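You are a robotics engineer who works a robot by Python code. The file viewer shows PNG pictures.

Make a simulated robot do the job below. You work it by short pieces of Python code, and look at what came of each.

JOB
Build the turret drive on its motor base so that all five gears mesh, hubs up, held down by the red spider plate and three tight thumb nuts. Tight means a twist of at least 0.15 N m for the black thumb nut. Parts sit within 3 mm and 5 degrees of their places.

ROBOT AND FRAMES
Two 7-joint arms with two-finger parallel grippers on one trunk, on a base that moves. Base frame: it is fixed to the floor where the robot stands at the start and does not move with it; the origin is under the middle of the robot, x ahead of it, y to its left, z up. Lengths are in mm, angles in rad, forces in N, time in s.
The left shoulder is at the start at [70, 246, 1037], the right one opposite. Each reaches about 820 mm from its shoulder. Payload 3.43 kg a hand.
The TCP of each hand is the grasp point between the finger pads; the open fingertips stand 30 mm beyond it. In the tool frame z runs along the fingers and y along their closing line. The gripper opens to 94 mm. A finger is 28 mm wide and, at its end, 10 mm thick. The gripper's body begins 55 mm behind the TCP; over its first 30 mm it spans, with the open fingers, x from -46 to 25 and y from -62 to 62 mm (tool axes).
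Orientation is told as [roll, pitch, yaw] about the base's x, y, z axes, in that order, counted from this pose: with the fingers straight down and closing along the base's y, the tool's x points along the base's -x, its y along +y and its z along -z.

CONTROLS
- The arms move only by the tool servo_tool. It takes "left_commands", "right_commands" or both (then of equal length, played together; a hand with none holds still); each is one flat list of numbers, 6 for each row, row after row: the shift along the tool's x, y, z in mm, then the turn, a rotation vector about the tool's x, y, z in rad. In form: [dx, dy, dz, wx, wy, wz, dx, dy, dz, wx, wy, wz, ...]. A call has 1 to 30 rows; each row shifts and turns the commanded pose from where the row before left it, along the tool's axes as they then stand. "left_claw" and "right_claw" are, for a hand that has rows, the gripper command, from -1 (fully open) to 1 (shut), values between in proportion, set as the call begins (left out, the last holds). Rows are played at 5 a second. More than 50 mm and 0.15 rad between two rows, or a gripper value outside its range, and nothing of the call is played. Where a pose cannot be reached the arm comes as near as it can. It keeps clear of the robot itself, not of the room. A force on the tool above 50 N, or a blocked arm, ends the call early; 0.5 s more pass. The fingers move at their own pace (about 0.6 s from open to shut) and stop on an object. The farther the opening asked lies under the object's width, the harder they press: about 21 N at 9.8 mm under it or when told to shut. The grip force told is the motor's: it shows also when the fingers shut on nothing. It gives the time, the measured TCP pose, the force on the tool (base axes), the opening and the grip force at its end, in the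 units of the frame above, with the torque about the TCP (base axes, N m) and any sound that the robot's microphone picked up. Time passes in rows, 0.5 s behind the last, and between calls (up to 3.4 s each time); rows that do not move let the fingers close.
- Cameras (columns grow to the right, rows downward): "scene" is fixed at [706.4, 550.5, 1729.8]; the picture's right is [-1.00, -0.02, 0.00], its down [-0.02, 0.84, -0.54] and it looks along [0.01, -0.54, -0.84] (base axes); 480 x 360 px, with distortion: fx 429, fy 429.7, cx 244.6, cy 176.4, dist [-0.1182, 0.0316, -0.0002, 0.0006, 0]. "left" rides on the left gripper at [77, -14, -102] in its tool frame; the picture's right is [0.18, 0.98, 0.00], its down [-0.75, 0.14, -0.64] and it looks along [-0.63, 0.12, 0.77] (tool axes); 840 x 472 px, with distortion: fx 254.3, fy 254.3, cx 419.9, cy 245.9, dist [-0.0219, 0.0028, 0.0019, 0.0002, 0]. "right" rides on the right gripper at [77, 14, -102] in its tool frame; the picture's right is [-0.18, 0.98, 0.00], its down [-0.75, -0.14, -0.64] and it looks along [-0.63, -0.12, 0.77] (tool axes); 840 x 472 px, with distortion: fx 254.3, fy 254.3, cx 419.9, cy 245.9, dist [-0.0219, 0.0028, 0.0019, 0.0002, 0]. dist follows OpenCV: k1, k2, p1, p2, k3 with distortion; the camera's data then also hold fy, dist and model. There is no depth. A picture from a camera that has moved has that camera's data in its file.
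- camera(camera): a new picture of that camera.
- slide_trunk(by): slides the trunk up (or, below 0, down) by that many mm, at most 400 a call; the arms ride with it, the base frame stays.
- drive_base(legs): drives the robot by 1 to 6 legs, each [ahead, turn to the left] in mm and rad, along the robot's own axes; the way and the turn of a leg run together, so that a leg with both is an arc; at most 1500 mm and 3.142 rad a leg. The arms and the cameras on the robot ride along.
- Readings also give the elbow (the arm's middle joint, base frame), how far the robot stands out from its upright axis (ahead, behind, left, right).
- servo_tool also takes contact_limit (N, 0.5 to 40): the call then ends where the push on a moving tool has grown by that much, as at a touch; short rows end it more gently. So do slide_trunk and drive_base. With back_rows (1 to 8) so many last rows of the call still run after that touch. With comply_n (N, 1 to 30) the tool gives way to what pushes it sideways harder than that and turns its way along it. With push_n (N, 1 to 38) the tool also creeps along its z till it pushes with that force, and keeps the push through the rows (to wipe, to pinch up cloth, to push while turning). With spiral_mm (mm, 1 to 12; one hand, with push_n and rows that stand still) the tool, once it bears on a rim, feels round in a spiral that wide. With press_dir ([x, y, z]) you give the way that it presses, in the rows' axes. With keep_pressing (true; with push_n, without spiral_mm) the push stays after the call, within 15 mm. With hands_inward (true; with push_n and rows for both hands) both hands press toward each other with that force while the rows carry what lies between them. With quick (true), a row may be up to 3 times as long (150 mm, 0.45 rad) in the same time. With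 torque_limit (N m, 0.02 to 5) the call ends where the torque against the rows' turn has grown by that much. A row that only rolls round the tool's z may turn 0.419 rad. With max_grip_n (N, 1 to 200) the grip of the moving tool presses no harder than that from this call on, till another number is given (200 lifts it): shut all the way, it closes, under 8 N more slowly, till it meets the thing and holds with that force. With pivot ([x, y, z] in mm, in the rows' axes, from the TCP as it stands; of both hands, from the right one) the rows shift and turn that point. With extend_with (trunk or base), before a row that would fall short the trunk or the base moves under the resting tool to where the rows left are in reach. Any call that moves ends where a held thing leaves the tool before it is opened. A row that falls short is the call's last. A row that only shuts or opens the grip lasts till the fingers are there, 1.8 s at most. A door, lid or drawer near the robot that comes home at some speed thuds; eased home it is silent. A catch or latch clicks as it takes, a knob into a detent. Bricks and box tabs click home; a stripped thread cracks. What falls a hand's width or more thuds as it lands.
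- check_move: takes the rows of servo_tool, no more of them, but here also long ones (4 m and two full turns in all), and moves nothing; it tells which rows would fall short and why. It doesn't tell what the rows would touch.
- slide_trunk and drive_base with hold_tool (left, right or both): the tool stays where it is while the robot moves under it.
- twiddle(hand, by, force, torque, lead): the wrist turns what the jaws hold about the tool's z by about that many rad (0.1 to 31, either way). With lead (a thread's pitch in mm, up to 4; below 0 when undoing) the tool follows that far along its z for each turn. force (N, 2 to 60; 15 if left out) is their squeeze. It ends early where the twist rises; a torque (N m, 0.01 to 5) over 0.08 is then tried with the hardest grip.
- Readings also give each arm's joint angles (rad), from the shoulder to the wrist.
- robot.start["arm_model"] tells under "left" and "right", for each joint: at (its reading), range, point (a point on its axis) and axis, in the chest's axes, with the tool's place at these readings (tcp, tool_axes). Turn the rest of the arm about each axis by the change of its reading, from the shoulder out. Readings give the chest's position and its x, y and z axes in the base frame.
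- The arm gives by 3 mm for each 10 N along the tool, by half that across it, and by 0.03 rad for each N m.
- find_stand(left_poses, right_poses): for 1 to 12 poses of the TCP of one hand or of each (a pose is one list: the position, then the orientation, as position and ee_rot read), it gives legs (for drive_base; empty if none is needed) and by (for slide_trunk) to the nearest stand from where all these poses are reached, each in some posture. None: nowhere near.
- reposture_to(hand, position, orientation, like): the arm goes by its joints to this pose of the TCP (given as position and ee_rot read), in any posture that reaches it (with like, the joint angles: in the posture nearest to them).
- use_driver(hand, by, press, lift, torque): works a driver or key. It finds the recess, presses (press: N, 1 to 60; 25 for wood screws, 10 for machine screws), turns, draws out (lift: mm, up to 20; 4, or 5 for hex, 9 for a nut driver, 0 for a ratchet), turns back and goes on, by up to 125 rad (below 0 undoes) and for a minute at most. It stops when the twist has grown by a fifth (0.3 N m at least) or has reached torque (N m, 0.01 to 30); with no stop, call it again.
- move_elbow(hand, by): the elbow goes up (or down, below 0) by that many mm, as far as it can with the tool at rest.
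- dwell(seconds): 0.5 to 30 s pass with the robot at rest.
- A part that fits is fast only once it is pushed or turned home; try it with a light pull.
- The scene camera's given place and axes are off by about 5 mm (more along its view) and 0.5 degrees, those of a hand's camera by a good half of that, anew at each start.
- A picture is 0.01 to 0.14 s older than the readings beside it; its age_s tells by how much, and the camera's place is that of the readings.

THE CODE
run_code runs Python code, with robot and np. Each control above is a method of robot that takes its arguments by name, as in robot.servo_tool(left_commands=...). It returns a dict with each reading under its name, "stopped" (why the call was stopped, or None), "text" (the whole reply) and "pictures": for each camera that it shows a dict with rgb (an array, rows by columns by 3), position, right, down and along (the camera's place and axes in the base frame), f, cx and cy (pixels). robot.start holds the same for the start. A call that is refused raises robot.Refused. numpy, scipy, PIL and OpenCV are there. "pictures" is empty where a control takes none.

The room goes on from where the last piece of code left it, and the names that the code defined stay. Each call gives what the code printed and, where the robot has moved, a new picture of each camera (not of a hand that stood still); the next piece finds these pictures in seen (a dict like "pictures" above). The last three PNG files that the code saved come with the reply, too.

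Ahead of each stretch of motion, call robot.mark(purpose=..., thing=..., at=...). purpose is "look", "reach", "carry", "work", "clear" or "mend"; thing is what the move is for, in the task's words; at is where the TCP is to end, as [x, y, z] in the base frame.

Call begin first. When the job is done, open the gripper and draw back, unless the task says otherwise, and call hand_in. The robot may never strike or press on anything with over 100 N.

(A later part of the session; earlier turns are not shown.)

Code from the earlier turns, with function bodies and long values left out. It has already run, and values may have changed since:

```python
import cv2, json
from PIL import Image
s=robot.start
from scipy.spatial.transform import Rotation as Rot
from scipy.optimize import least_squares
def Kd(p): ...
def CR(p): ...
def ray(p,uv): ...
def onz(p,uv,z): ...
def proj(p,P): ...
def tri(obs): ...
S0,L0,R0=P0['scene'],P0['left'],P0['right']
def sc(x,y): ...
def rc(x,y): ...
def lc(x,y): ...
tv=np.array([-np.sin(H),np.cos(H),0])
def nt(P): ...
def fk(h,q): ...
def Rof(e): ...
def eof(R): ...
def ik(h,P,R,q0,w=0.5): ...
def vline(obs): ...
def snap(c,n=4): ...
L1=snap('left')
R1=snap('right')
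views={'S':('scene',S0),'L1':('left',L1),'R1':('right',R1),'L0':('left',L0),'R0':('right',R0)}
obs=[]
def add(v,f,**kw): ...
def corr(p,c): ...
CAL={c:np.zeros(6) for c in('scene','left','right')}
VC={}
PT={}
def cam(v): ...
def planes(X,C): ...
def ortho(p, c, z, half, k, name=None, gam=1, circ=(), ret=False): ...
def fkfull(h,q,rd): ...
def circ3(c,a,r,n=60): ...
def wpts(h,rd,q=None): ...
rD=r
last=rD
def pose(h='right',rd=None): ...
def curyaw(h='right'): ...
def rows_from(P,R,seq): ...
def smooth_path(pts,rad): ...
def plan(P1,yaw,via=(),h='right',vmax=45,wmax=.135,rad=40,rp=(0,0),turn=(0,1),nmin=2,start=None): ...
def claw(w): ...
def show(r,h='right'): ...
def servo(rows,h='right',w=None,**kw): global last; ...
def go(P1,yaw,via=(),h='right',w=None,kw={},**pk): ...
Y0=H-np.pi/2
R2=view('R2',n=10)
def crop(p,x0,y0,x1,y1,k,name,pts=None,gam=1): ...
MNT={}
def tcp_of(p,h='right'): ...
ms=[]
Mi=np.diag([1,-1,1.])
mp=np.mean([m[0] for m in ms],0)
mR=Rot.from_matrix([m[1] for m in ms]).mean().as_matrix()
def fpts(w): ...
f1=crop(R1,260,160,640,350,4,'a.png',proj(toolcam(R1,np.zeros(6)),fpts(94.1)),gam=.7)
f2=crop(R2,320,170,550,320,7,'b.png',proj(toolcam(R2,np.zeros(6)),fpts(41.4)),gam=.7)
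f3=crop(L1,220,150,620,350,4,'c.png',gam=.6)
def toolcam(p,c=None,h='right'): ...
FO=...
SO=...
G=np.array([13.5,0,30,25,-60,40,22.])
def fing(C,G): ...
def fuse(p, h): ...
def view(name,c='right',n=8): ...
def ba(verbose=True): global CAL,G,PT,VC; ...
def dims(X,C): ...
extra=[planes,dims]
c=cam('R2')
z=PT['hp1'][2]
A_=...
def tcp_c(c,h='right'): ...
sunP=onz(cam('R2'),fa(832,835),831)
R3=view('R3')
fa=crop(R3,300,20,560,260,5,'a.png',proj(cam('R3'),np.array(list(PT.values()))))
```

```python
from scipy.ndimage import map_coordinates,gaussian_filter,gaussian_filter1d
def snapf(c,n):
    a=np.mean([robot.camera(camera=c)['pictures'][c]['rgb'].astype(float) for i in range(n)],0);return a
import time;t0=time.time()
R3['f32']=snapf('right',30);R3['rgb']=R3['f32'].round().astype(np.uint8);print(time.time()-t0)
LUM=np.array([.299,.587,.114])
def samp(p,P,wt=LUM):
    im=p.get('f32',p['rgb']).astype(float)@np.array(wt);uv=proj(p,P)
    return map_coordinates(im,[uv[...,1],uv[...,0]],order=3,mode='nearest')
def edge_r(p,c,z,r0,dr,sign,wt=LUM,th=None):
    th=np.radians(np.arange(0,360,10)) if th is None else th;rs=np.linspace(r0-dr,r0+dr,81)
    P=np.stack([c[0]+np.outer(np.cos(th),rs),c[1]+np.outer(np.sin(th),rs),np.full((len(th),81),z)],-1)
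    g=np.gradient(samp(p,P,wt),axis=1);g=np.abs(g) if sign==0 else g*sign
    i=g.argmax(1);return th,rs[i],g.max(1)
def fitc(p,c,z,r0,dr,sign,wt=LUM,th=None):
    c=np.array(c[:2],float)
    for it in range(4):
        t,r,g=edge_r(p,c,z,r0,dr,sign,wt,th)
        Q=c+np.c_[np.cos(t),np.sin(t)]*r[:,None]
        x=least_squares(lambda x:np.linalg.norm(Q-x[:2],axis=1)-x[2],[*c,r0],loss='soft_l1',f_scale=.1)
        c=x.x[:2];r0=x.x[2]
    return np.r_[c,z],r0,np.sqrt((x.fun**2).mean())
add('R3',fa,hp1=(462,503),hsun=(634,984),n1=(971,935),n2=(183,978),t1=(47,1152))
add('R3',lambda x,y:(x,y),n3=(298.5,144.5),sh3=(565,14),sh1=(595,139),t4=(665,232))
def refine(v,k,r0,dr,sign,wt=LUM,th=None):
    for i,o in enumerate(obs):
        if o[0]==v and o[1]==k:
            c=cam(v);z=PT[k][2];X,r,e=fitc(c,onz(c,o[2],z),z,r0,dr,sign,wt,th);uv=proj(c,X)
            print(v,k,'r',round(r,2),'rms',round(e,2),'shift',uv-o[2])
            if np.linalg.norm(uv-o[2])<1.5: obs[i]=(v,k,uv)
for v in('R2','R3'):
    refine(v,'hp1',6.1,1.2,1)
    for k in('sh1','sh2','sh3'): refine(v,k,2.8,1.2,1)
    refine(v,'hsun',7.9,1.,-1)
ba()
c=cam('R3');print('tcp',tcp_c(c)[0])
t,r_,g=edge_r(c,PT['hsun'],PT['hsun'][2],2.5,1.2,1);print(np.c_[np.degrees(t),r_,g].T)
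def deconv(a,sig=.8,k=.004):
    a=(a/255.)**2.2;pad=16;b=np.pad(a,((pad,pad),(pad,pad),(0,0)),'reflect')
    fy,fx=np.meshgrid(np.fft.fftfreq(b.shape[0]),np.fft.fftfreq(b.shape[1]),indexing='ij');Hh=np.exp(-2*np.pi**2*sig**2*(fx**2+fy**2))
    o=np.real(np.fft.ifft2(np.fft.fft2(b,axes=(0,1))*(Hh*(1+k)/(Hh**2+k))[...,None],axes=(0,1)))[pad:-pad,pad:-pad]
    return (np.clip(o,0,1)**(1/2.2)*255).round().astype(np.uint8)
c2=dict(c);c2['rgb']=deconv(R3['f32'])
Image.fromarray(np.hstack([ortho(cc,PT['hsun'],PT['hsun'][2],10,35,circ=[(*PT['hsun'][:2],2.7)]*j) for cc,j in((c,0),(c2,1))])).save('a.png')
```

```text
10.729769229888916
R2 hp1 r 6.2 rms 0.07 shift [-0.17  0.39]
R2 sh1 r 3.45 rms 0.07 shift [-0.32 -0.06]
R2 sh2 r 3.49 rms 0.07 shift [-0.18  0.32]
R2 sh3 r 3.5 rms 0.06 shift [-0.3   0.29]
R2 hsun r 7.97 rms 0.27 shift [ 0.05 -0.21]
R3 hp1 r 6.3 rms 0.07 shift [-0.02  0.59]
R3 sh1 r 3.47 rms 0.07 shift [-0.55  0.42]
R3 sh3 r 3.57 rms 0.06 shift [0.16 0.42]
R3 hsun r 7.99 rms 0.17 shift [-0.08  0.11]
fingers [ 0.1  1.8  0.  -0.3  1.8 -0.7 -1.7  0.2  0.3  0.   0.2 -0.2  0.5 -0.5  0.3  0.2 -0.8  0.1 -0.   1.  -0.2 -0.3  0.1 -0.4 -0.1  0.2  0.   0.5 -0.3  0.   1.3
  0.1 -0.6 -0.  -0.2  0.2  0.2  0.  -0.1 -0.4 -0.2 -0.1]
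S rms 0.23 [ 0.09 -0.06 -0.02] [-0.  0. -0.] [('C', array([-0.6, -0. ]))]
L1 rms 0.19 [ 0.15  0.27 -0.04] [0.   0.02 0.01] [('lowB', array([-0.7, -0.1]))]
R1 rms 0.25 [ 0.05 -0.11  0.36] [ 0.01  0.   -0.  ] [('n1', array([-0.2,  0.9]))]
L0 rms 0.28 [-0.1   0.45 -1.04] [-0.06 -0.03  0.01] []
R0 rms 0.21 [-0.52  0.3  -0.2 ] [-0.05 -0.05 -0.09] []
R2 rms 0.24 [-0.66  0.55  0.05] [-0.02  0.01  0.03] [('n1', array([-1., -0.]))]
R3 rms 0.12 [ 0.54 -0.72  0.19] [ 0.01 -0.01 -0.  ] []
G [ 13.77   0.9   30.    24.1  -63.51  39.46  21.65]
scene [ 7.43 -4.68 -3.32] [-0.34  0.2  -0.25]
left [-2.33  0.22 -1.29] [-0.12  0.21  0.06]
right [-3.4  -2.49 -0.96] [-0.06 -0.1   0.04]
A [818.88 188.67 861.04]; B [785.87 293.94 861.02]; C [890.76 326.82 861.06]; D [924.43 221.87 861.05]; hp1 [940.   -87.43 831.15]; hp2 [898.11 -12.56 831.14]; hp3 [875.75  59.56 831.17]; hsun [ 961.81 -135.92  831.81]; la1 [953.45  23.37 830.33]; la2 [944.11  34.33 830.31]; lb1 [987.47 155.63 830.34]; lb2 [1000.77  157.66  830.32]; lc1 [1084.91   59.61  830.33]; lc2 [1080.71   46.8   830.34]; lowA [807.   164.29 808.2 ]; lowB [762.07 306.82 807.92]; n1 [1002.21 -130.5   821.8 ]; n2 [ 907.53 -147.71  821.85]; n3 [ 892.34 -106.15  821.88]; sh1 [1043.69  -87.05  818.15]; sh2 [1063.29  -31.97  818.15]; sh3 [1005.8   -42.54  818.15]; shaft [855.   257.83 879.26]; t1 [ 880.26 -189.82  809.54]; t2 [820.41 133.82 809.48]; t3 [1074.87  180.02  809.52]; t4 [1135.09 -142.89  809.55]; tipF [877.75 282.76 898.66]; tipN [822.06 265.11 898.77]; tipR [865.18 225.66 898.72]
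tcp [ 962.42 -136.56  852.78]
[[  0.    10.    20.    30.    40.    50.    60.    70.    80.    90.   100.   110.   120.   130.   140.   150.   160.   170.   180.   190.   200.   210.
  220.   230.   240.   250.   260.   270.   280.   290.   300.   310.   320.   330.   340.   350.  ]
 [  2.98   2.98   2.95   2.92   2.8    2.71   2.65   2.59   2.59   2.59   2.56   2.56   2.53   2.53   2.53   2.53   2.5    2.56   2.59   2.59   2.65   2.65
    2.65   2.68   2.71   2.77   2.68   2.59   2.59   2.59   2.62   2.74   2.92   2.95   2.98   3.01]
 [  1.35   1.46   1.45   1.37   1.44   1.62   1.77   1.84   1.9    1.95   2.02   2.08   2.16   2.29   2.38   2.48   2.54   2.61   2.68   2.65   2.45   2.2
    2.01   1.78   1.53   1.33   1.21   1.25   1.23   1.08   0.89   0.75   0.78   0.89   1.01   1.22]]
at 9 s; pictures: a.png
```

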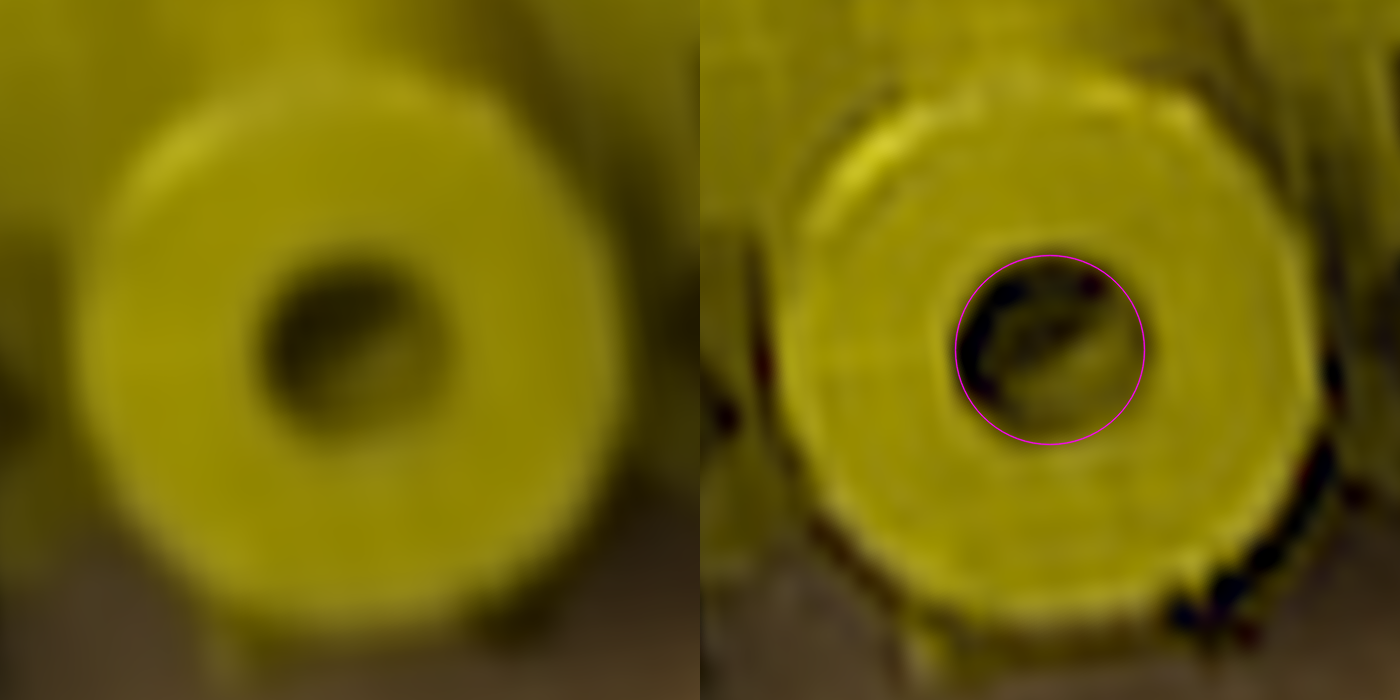

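```python
servo([0]*6,w=0)
R4=view('R4',n=20)
def locate(v,feats,verbose=True):
    # pose of one view from round features of the map: (name, radius, range, sign, weights)
    c0=corr(views[v][1],CAL[views[v][0]]);VC[v]=VC.get(v,np.zeros(6))
    for it in range(2):
        c=cam(v);uv=[];X=[]
        for k,r0,dr,sg,wt in feats:
            x,r,e=fitc(c,PT[k],PT[k][2],r0,dr*(1.6 if it==0 else 1),sg,wt);uv.append(proj(c,x));X.append(PT[k])
            if verbose and it: print(k,round(r,2),round(e,2),end='; ')
        f=lambda x:np.r_[(proj(corr(c0,x),X)-uv).ravel()/.2,x/np.array([.7,.7,.7,.001,.001,.001])]
        r=least_squares(f,VC[v],loss='soft_l1',x_scale='jac');VC[v]=r.x
    if verbose: print('\nres px',(r.fun[:-6]*.2),'corr',r.x[:3],np.degrees(r.x[3:]),'tcp',tcp_c(cam(v))[0])
    return dict(zip([f[0] for f in feats],uv))
locate('R4',[('hp1',6.25,1.2,1,LUM),('sh1',3.5,1.2,1,LUM),('sh3',3.5,1.2,1,LUM)])
c=cam('R4');P,R=tcp_c(c)
X,r_,e=fitc(c,PT['hsun'],PT['hsun'][2],2.7,1.,1,th=np.radians(np.arange(0,270,10)));print(X,r_,e,R.T@(X-P))
print(fitc(cam('R3'),PT['hsun'],PT['hsun'][2],2.7,1.,1,th=np.radians(np.arange(0,270,10))))
c2=dict(c);c2['rgb']=deconv(R4['rgb'].astype(float))
Image.fromarray(np.hstack([ortho(c2,X,X[2],10,35,circ=[(*X[:2],8)]),ortho(c2,X,X[2]-12,20,17.5,circ=[(*X[:2],17.1),(*X[:2],11.9)])])).save('a.png')
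```

```text
t 9.2 P [962.1, -136.2, 853.5] e [-0.003, -0.007, -1.27] F [0.1, -0.4, 0.2] T [0.01, 0.02, -0.01] w 14.8 g 20.2 q7 -1.627 | stop: None ["right joints allow a turn about the tool's z of: [4.538, -1.396]"]
hp1 6.26 0.05; sh1 3.46 0.08; sh3 3.56 0.07; 
res px [ 0.03 -0.02 -0.01  0.02 -0.02 -0.  ] corr [ 0.21 -0.1   0.5 ] [-0. -0.  0.] tcp [ 962.45 -136.23  852.83]
[ 962.19 -135.9   831.81] 2.630805366353942 0.04511137084928406 [ 0.54 -0.08 21.02]
(array([ 962.02, -136.05,  831.81]), np.float64(2.749306702604844), np.float64(0.05479586924980535))
at 9 s; pictures: scene, right, a.png
```

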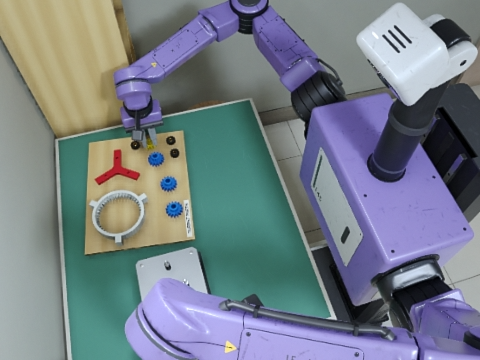

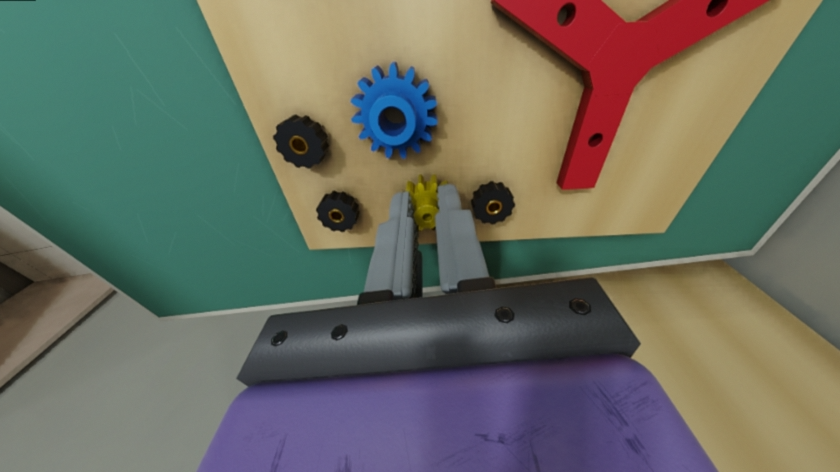

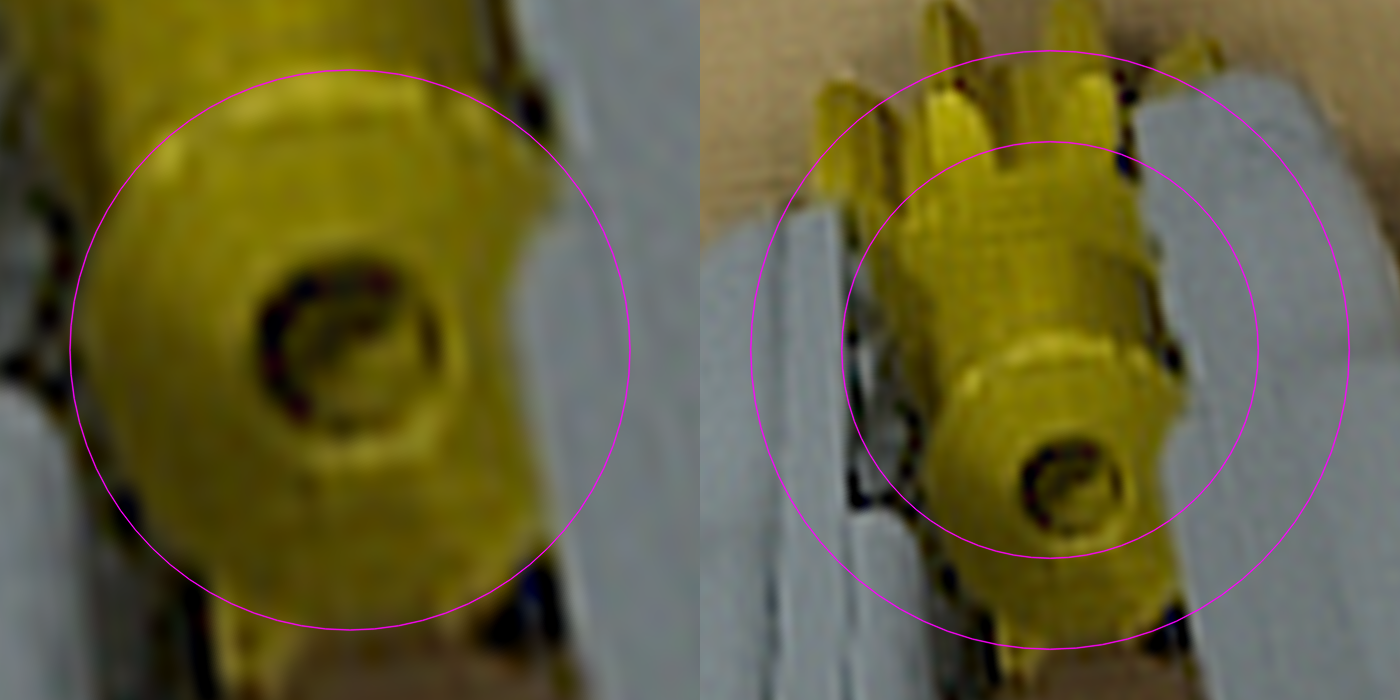

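```python
def shift(a,b,box):
    x0,y0,x1,y1=box;A=(a['rgb'][y0:y1,x0:x1]@LUM).astype(np.float32);B=(b['rgb'][y0:y1,x0:x1]@LUM).astype(np.float32)
    return cv2.findTransformECC(A,B,np.eye(2,3,dtype=np.float32),cv2.MOTION_TRANSLATION)[1][:,2]
for box in((0,170,120,380),(340,50,450,160),(650,200,840,300),(260,325,360,355)): print(shift(R3,R4,box))
print(eof(tcp_c(cam('R4'))[1]).round(4).tolist(),eof(tcp_c(cam('R3'))[1]).round(4).tolist())
HELD=np.array([.6,-.15,21.0])
P=tcp_c(cam('R4'))[0]
tg=np.r_[PT['shaft'][:2],953]-55*tv
robot.mark(purpose='carry',thing='yellow sun gear',at=[855,258,903])
go(tg,Y0,via=[P+[0,0,65],tg-110*tv+[0,0,4]],start=(P,Rof([0,0,Y0])),rad=60)
R5=view('R5',n=30)
fa=crop(R5,250,0,560,260,5,'a.png',proj(cam('R5'),np.array(list(PT.values()))))
```

```text
[ 0.09 -1.2 ]
[-0.11  0.21]
[ 0.36 -0.42]
[-0.04  0.06]
[-0.0031, -0.0068, -1.2701] [-0.0005, 0.0027, -1.2706]
t 12.2 P [872.5, 203.6, 952.8] e [-0.002, -0.006, -1.27] F [0.2, 0.5, -0.4] T [0.0, -0.02, 0.01] w 14.8 g 21.4 q7 -0.963 | stop: None ["right joints allow a turn about the tool's z of: [4.014, -1.92]"]
at 12 s; pictures: scene, right, a.png
```

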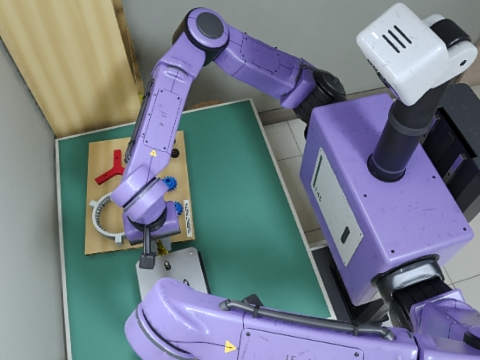

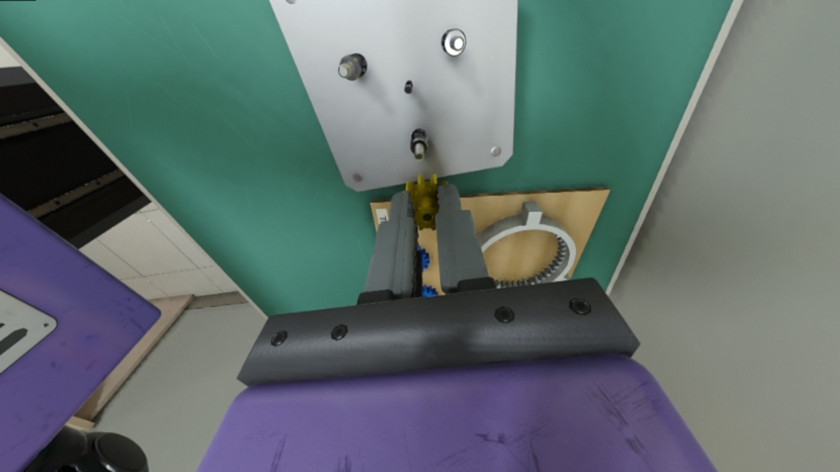

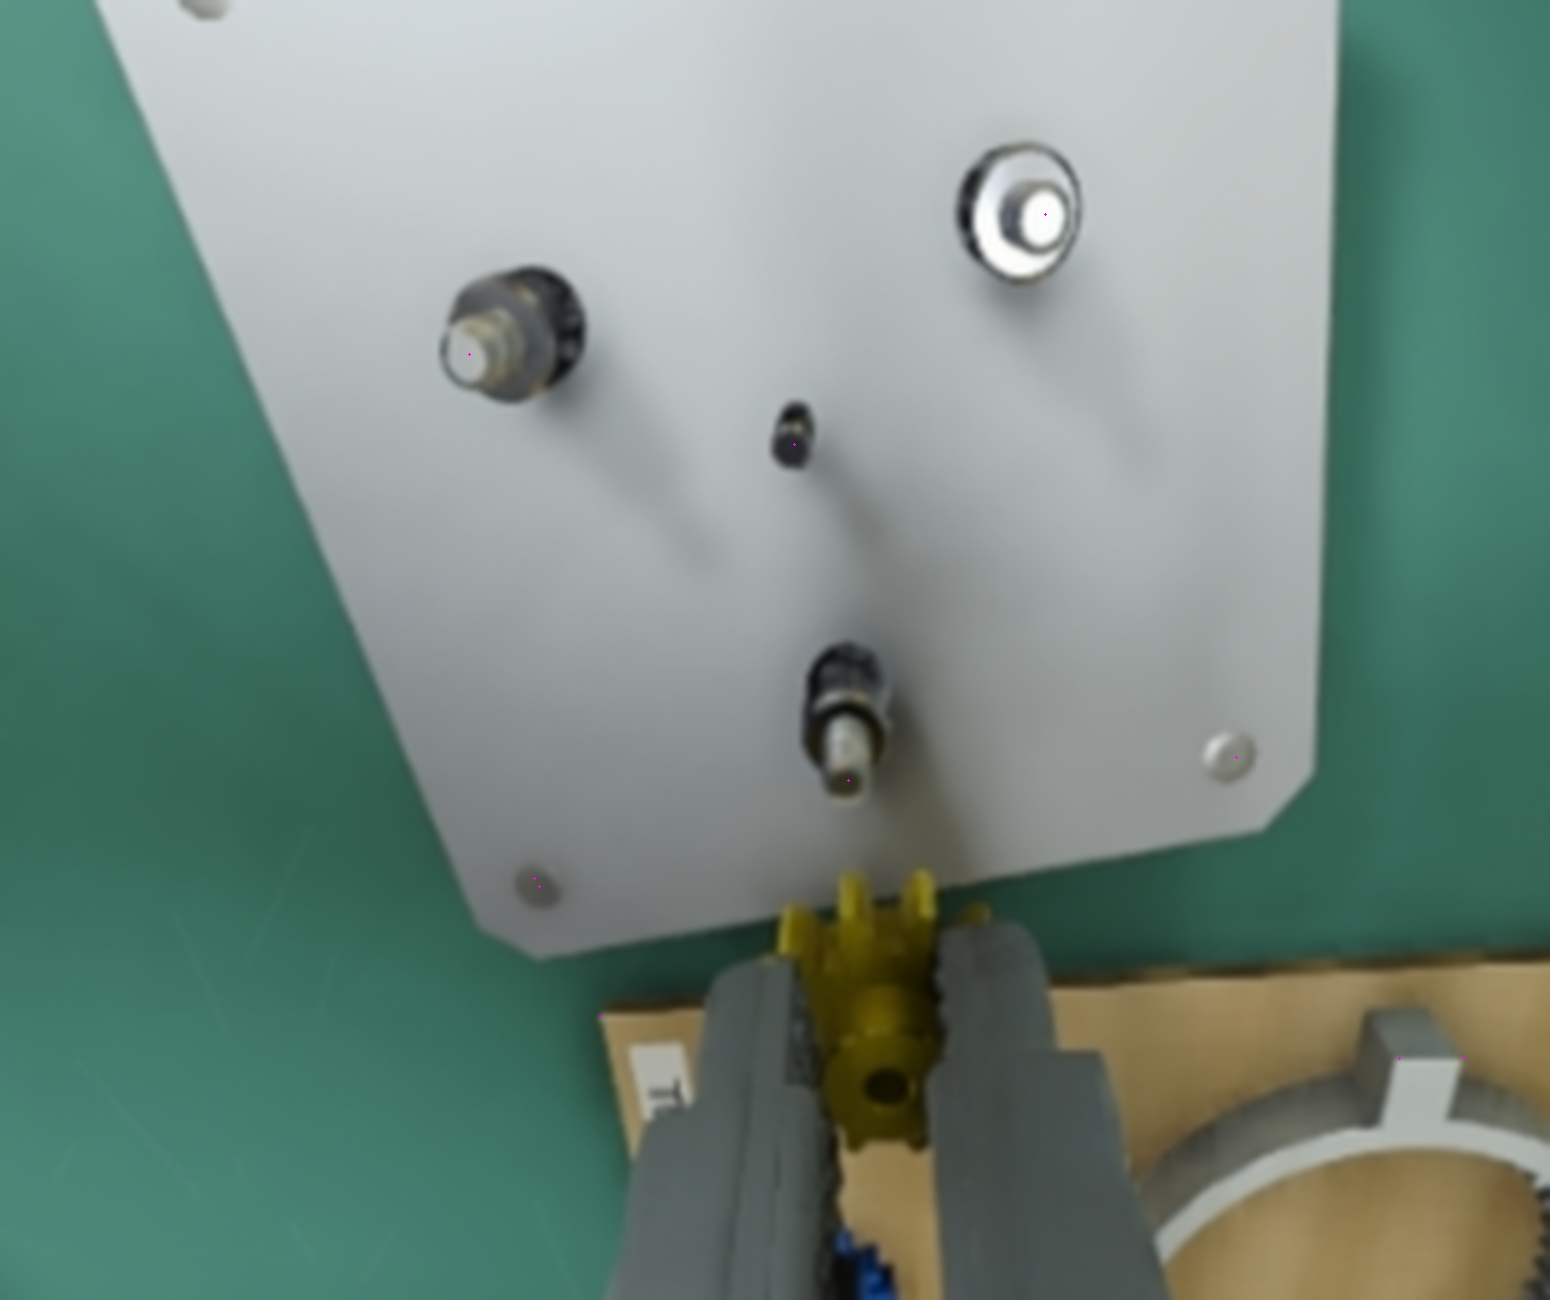

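```python
add('R5',fa,tipN=(467,354),tipF=(1043,218),tipR=(846,783),A=(537,888),D=(1230,757),t2=(599,1015),lb1=(1396,1060),lb2=(1461,1060))
add('R5',lambda x,y:(x,y),t3=(611,189.5))
ba()
c=cam('R5');c2=dict(c);c2['rgb']=deconv(R5['rgb'].astype(float),.8,.003)
X=PT['shaft']
print(c['position'],tcp_c(c)[0])
Image.fromarray(np.hstack([ortho(c,X,X[2],7,50,gam=.7),ortho(c2,X,X[2],7,50,circ=[(*X[:2],2.5)],gam=.7)])).save('a.png')
Image.fromarray(np.hstack([ortho(c2,PT[k],PT[k][2],10,25,circ=[(*PT[k][:2],3)]) for k in('tipN','tipF','tipR')])).save('b.png')
L2=view('L2','left',30)
crop(L2,235,92,265,117,30,'c.png',gam=.6);
```

```text
fingers [ 0.2  1.9  0.  -0.3  1.8 -0.7 -1.6  0.2  0.3  0.1  0.2 -0.2  0.4 -0.5  0.2  0.2 -0.7  0.2 -0.   1.  -0.2 -0.4  0.1 -0.4 -0.1  0.2  0.   0.6 -0.3  0.1  1.3
  0.1 -0.6 -0.  -0.2  0.2  0.2  0.  -0.  -0.4 -0.1 -0.2]
S rms 0.21 [ 0.09 -0.07 -0.02] [-0.  0. -0.] [('C', array([-0.6, -0.1]))]
L1 rms 0.25 [ 0.13  0.23 -0.08] [0.   0.02 0.01] [('lowB', array([-0.7, -0.1])), ('t3', array([0.7, 0.9]))]
R1 rms 0.26 [ 0.05 -0.19  0.31] [0.01 0.   0.  ] [('n1', array([-0.2,  0.9]))]
L0 rms 0.29 [-0.04  0.4  -1.03] [-0.05 -0.02  0.01] [('lowA', array([-0.6,  0.1]))]
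R0 rms 0.21 [-0.54  0.24 -0.15] [-0.04 -0.05 -0.09] []
R2 rms 0.25 [-0.7   0.61  0.01] [-0.02  0.01  0.03] [('n1', array([-1., -0.]))]
R3 rms 0.12 [ 0.5  -0.65  0.16] [ 0.01 -0.01 -0.  ] []
R5 rms 0.16 [ 0.22 -0.1   0.01] [-0.01  0.   -0.02] []
G [ 13.79   0.93  30.01  24.17 -63.57  39.5   21.67]
scene [ 8.3  -5.93 -3.85] [-0.41  0.16 -0.24]
left [-2.32  0.17 -1.44] [-0.14  0.21  0.06]
right [-3.42 -2.55 -1.11] [-0.08 -0.09  0.03]
A [818.84 188.59 861.2 ]; B [785.81 293.9  861.18]; C [890.73 326.78 861.22]; D [923.98 221.93 861.21]; hp1 [939.95 -87.38 831.35]; hp2 [898.01 -12.53 831.34]; hp3 [875.66  59.57 831.36]; hsun [ 961.77 -135.9   831.96]; la1 [953.26  23.51 830.71]; la2 [943.92  34.47 830.69]; lb1 [987.08 155.59 830.72]; lb2 [1000.44  157.39  830.71]; lc1 [1084.68   59.69  830.72]; lc2 [1080.48   46.88  830.73]; lowA [806.94 164.28 808.38]; lowB [762.   306.82 808.03]; n1 [1002.18 -130.48  821.96]; n2 [ 907.48 -147.69  822.01]; n3 [ 892.3  -106.12  822.03]; sh1 [1043.61  -87.01  818.38]; sh2 [1063.19  -31.93  818.38]; sh3 [1005.71  -42.51  818.38]; shaft [854.91 257.79 879.46]; t1 [ 880.22 -189.78  809.73]; t2 [820.27 133.93 809.66]; t3 [1075.66  180.59  809.72]; t4 [1135.08 -142.86  809.73]; tipF [877.79 282.62 898.83]; tipN [822.05 265.18 898.93]; tipR [865.06 225.57 898.9 ]
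[ 859.43  283.81 1053.28] [872.66 203.22 952.91]
at 12 s; pictures: a.png, b.png, c.png
```

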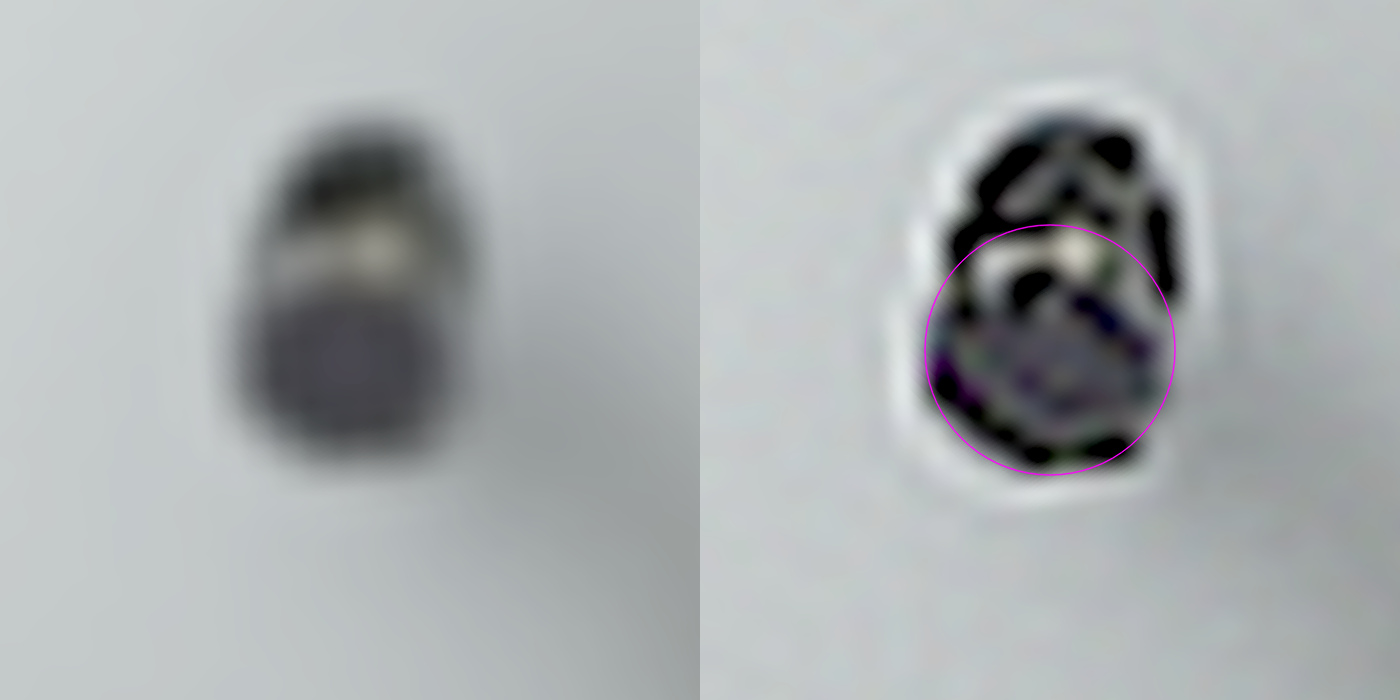

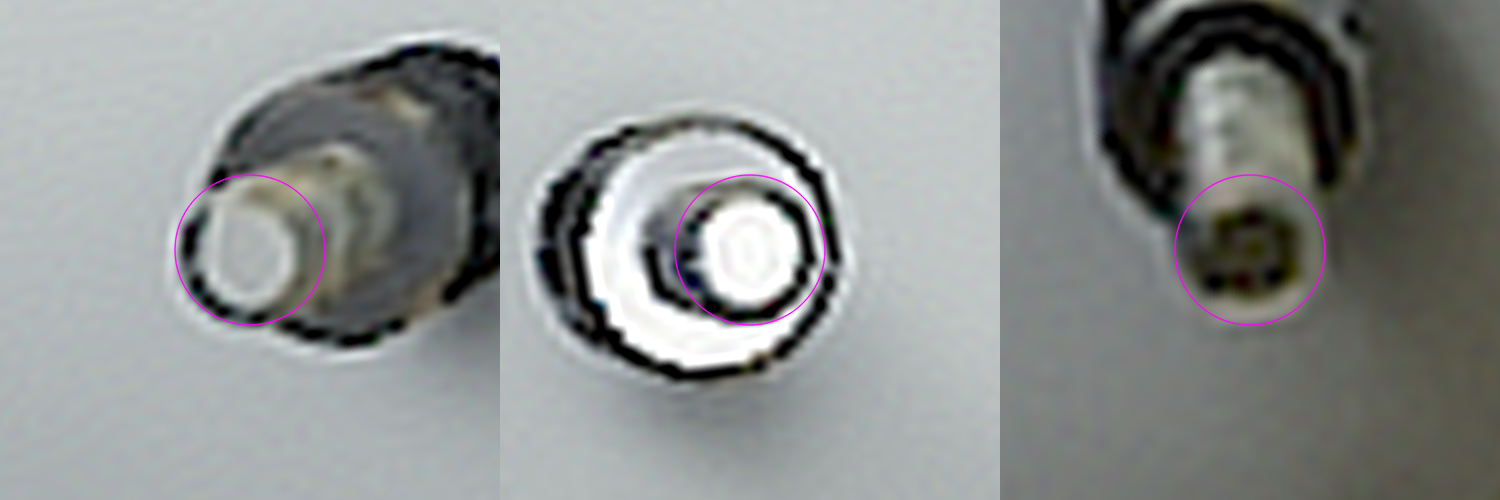

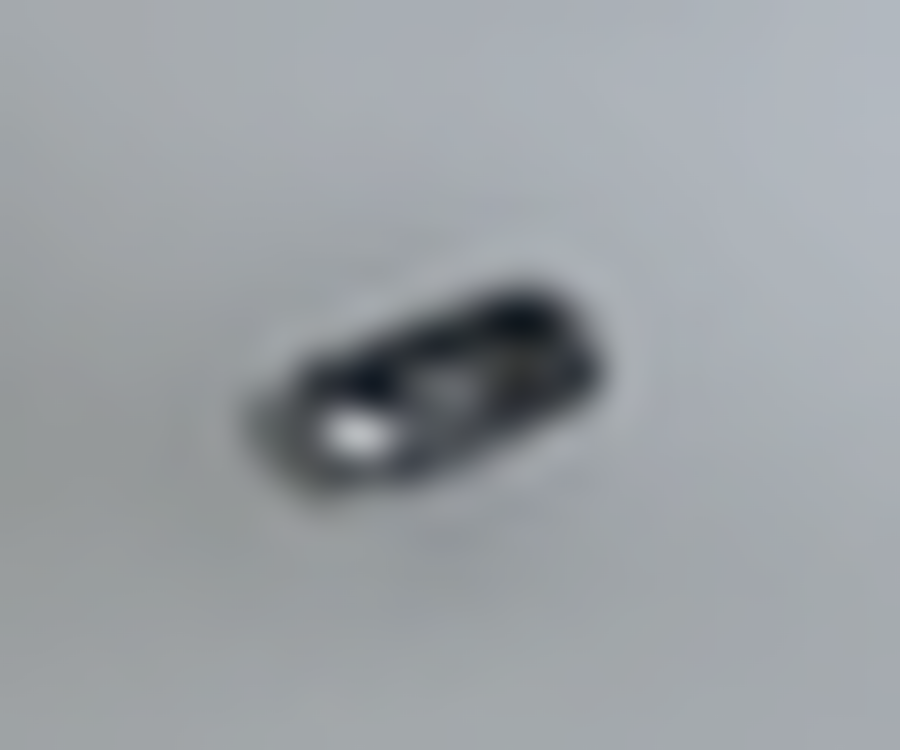

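```python
from scipy.spatial import ConvexHull
def sil_fit(v,zb=860.3,zt=878.9,depth=.5,r=2.5,half=9,out=None):
    c=cam(v);X=PT['shaft'];mid=proj(c,[X[0],X[1],(zb+zt)/2])
    im=c.get('f32',c['rgb']).astype(float)@LUM
    def poly(x,ang,d):
        th=np.linspace(0,2*np.pi,72,endpoint=False);u=np.minimum(x[2]*np.cos(th),x[2]-d);w=x[2]*np.sin(th)
        Q=np.c_[u*np.cos(ang)-w*np.sin(ang),u*np.sin(ang)+w*np.cos(ang)]+X[:2]+x[:2]
        return ConvexHull(proj(c,np.r_[np.c_[Q,np.full(72,zb)],np.c_[Q,np.full(72,zt+x[3])]]))
    h=poly(np.array([0,0,r,0]),0,0);E=[]
    for a in np.radians(np.arange(0,360,6)):
        d=np.array([np.cos(a),np.sin(a)]);k=h.equations[:,:2]@d;tt=np.min(-(h.equations[:,:2]@mid+h.equations[:,2])[k>1e-6]/k[k>1e-6])
        ss=np.linspace(tt-2,tt+3,101);pr=map_coordinates(im,[mid[1]+ss*d[1],mid[0]+ss*d[0]],order=3)
        g=np.gradient(pr);E.append(mid+d*ss[g.argmax()])
    E=np.array(E);res=[]
    for ang in list(range(0,360,15))+[None]:
        def f(x):
            h=poly(x,np.radians(ang or 0),0 if ang is None else depth);return np.r_[(E@h.equations[:,:2].T+h.equations[:,2]).max(1),x[3]*.3]
        rr=least_squares(f,[0,0,r,0],loss='soft_l1',f_scale=.3,diff_step=None);res.append((ang,round(rr.cost,2),rr.x))
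    return res,E
res,E=sil_fit('R5')
for x in res: print(x)
crop(R5,396,74,421,99,36,'a.png',E,gam=.6);
```

```text
(0, np.float64(1.19), array([ 0.06, -0.5 ,  2.59, -3.61]))
(15, np.float64(0.96), array([ 0.04, -0.34,  2.5 , -2.13]))
(30, np.float64(1.06), array([ 0.01, -0.23,  2.42, -1.02]))
(45, np.float64(1.27), array([-0.  , -0.16,  2.39, -0.5 ]))
(60, np.float64(1.47), array([-0.01, -0.1 ,  2.38, -0.1 ]))
(75, np.float64(1.56), array([-0.02, -0.04,  2.37,  0.25]))
(90, np.float64(1.51), array([-0.03, -0.04,  2.37,  0.24]))
(105, np.float64(1.39), array([-0.05, -0.09,  2.38, -0.11]))
(120, np.float64(1.27), array([-0.07, -0.13,  2.39, -0.4 ]))
(135, np.float64(1.2), array([-0.11, -0.2 ,  2.42, -1.08]))
(150, np.float64(1.34), array([-0.19, -0.34,  2.51, -2.57]))
(165, np.float64(1.85), array([-0.29, -0.53,  2.64, -4.7 ]))
(180, np.float64(1.63), array([-0.21, -0.44,  2.54, -2.94]))
(195, np.float64(1.58), array([-0.14, -0.35,  2.44, -1.16]))
(210, np.float64(1.39), array([-0.11, -0.33,  2.41, -0.4 ]))
(225, np.float64(1.13), array([-0.1 , -0.34,  2.4 , -0.02]))
(240, np.float64(0.94), array([-0.08, -0.33,  2.39,  0.01]))
(255, np.float64(0.91), array([-0.07, -0.33,  2.39,  0.03]))
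(270, np.float64(1.03), array([-0.06, -0.34,  2.39,  0.14]))
(285, np.float64(1.41), array([-0.06, -0.33,  2.39,  0.05]))
(300, np.float64(1.7), array([-0.05, -0.33,  2.39, -0.42]))
(315, np.float64(1.8), array([-0.04, -0.33,  2.41, -1.26]))
(330, np.float64(1.43), array([-0.02, -0.4 ,  2.47, -2.27]))
(345, np.float64(1.13), array([ 0.04, -0.51,  2.57, -3.43]))
(None, np.float64(0.92), array([-0.06, -0.3 ,  2.39, -1.26]))
at 12 s; pictures: a.png
```

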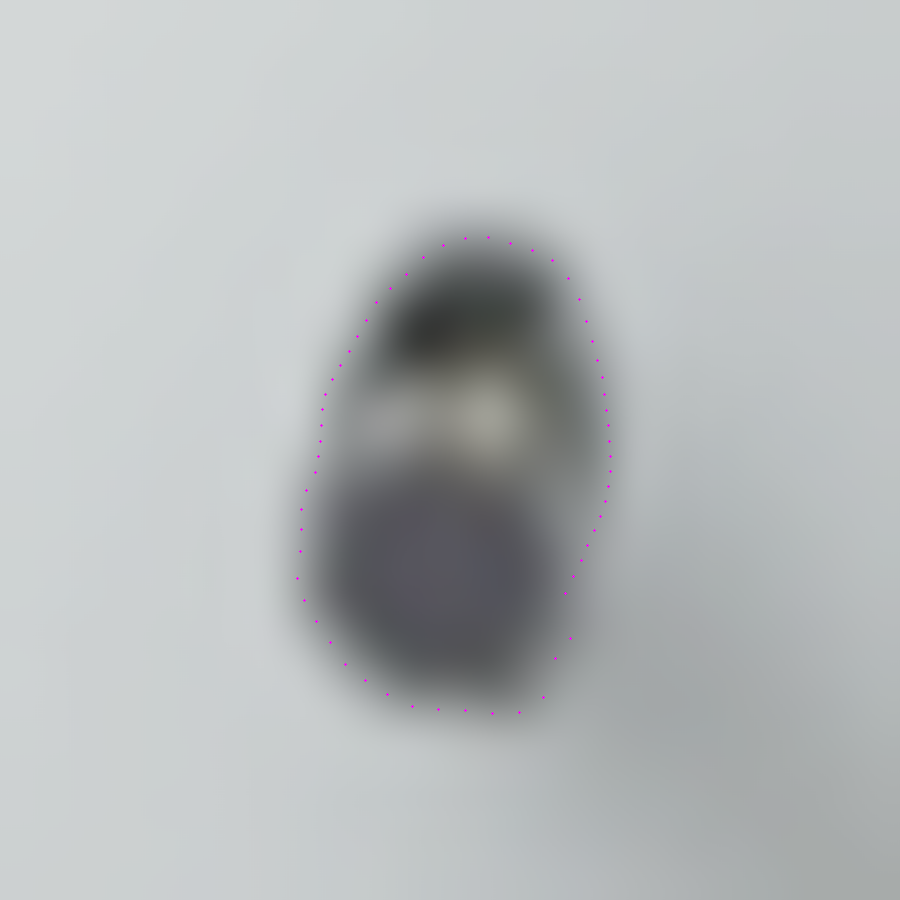

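```python
P,R=tcp_c(cam('R5'));e=eof(R)
tg=np.r_[PT['shaft'][:2],944]-10.5*tv
go(tg,Y0,via=[tg+[0,0,7]-6*tv],start=(P,R),rp=e[:2],vmax=20,rad=8)
R6=view('R6',n=30)
fa=crop(R6,250,0,560,260,5,'a.png',proj(cam('R6'),np.array(list(PT.values()))))
u,v=proj(cam('R6'),PT['shaft']).round().astype(int)
crop(R6,u-12,v-16,u+13,v+9,36,'b.png',gam=.6)
L3=view('L3','left',20)
crop(L3,150,70,290,170,9,'c.png',gam=.7);
```

```text
t 13.4 P [857.1, 249.5, 943.7] e [-0.001, -0.005, -1.271] F [0.2, 0.4, 0.1] T [0.03, 0.0, 0.0] w 14.8 g 21.2 q7 -0.901 | stop: None ["right joints allow a turn about the tool's z of: [3.84, -2.094]"]
at 13 s; pictures: scene, right, a.png, b.png, c.png
```

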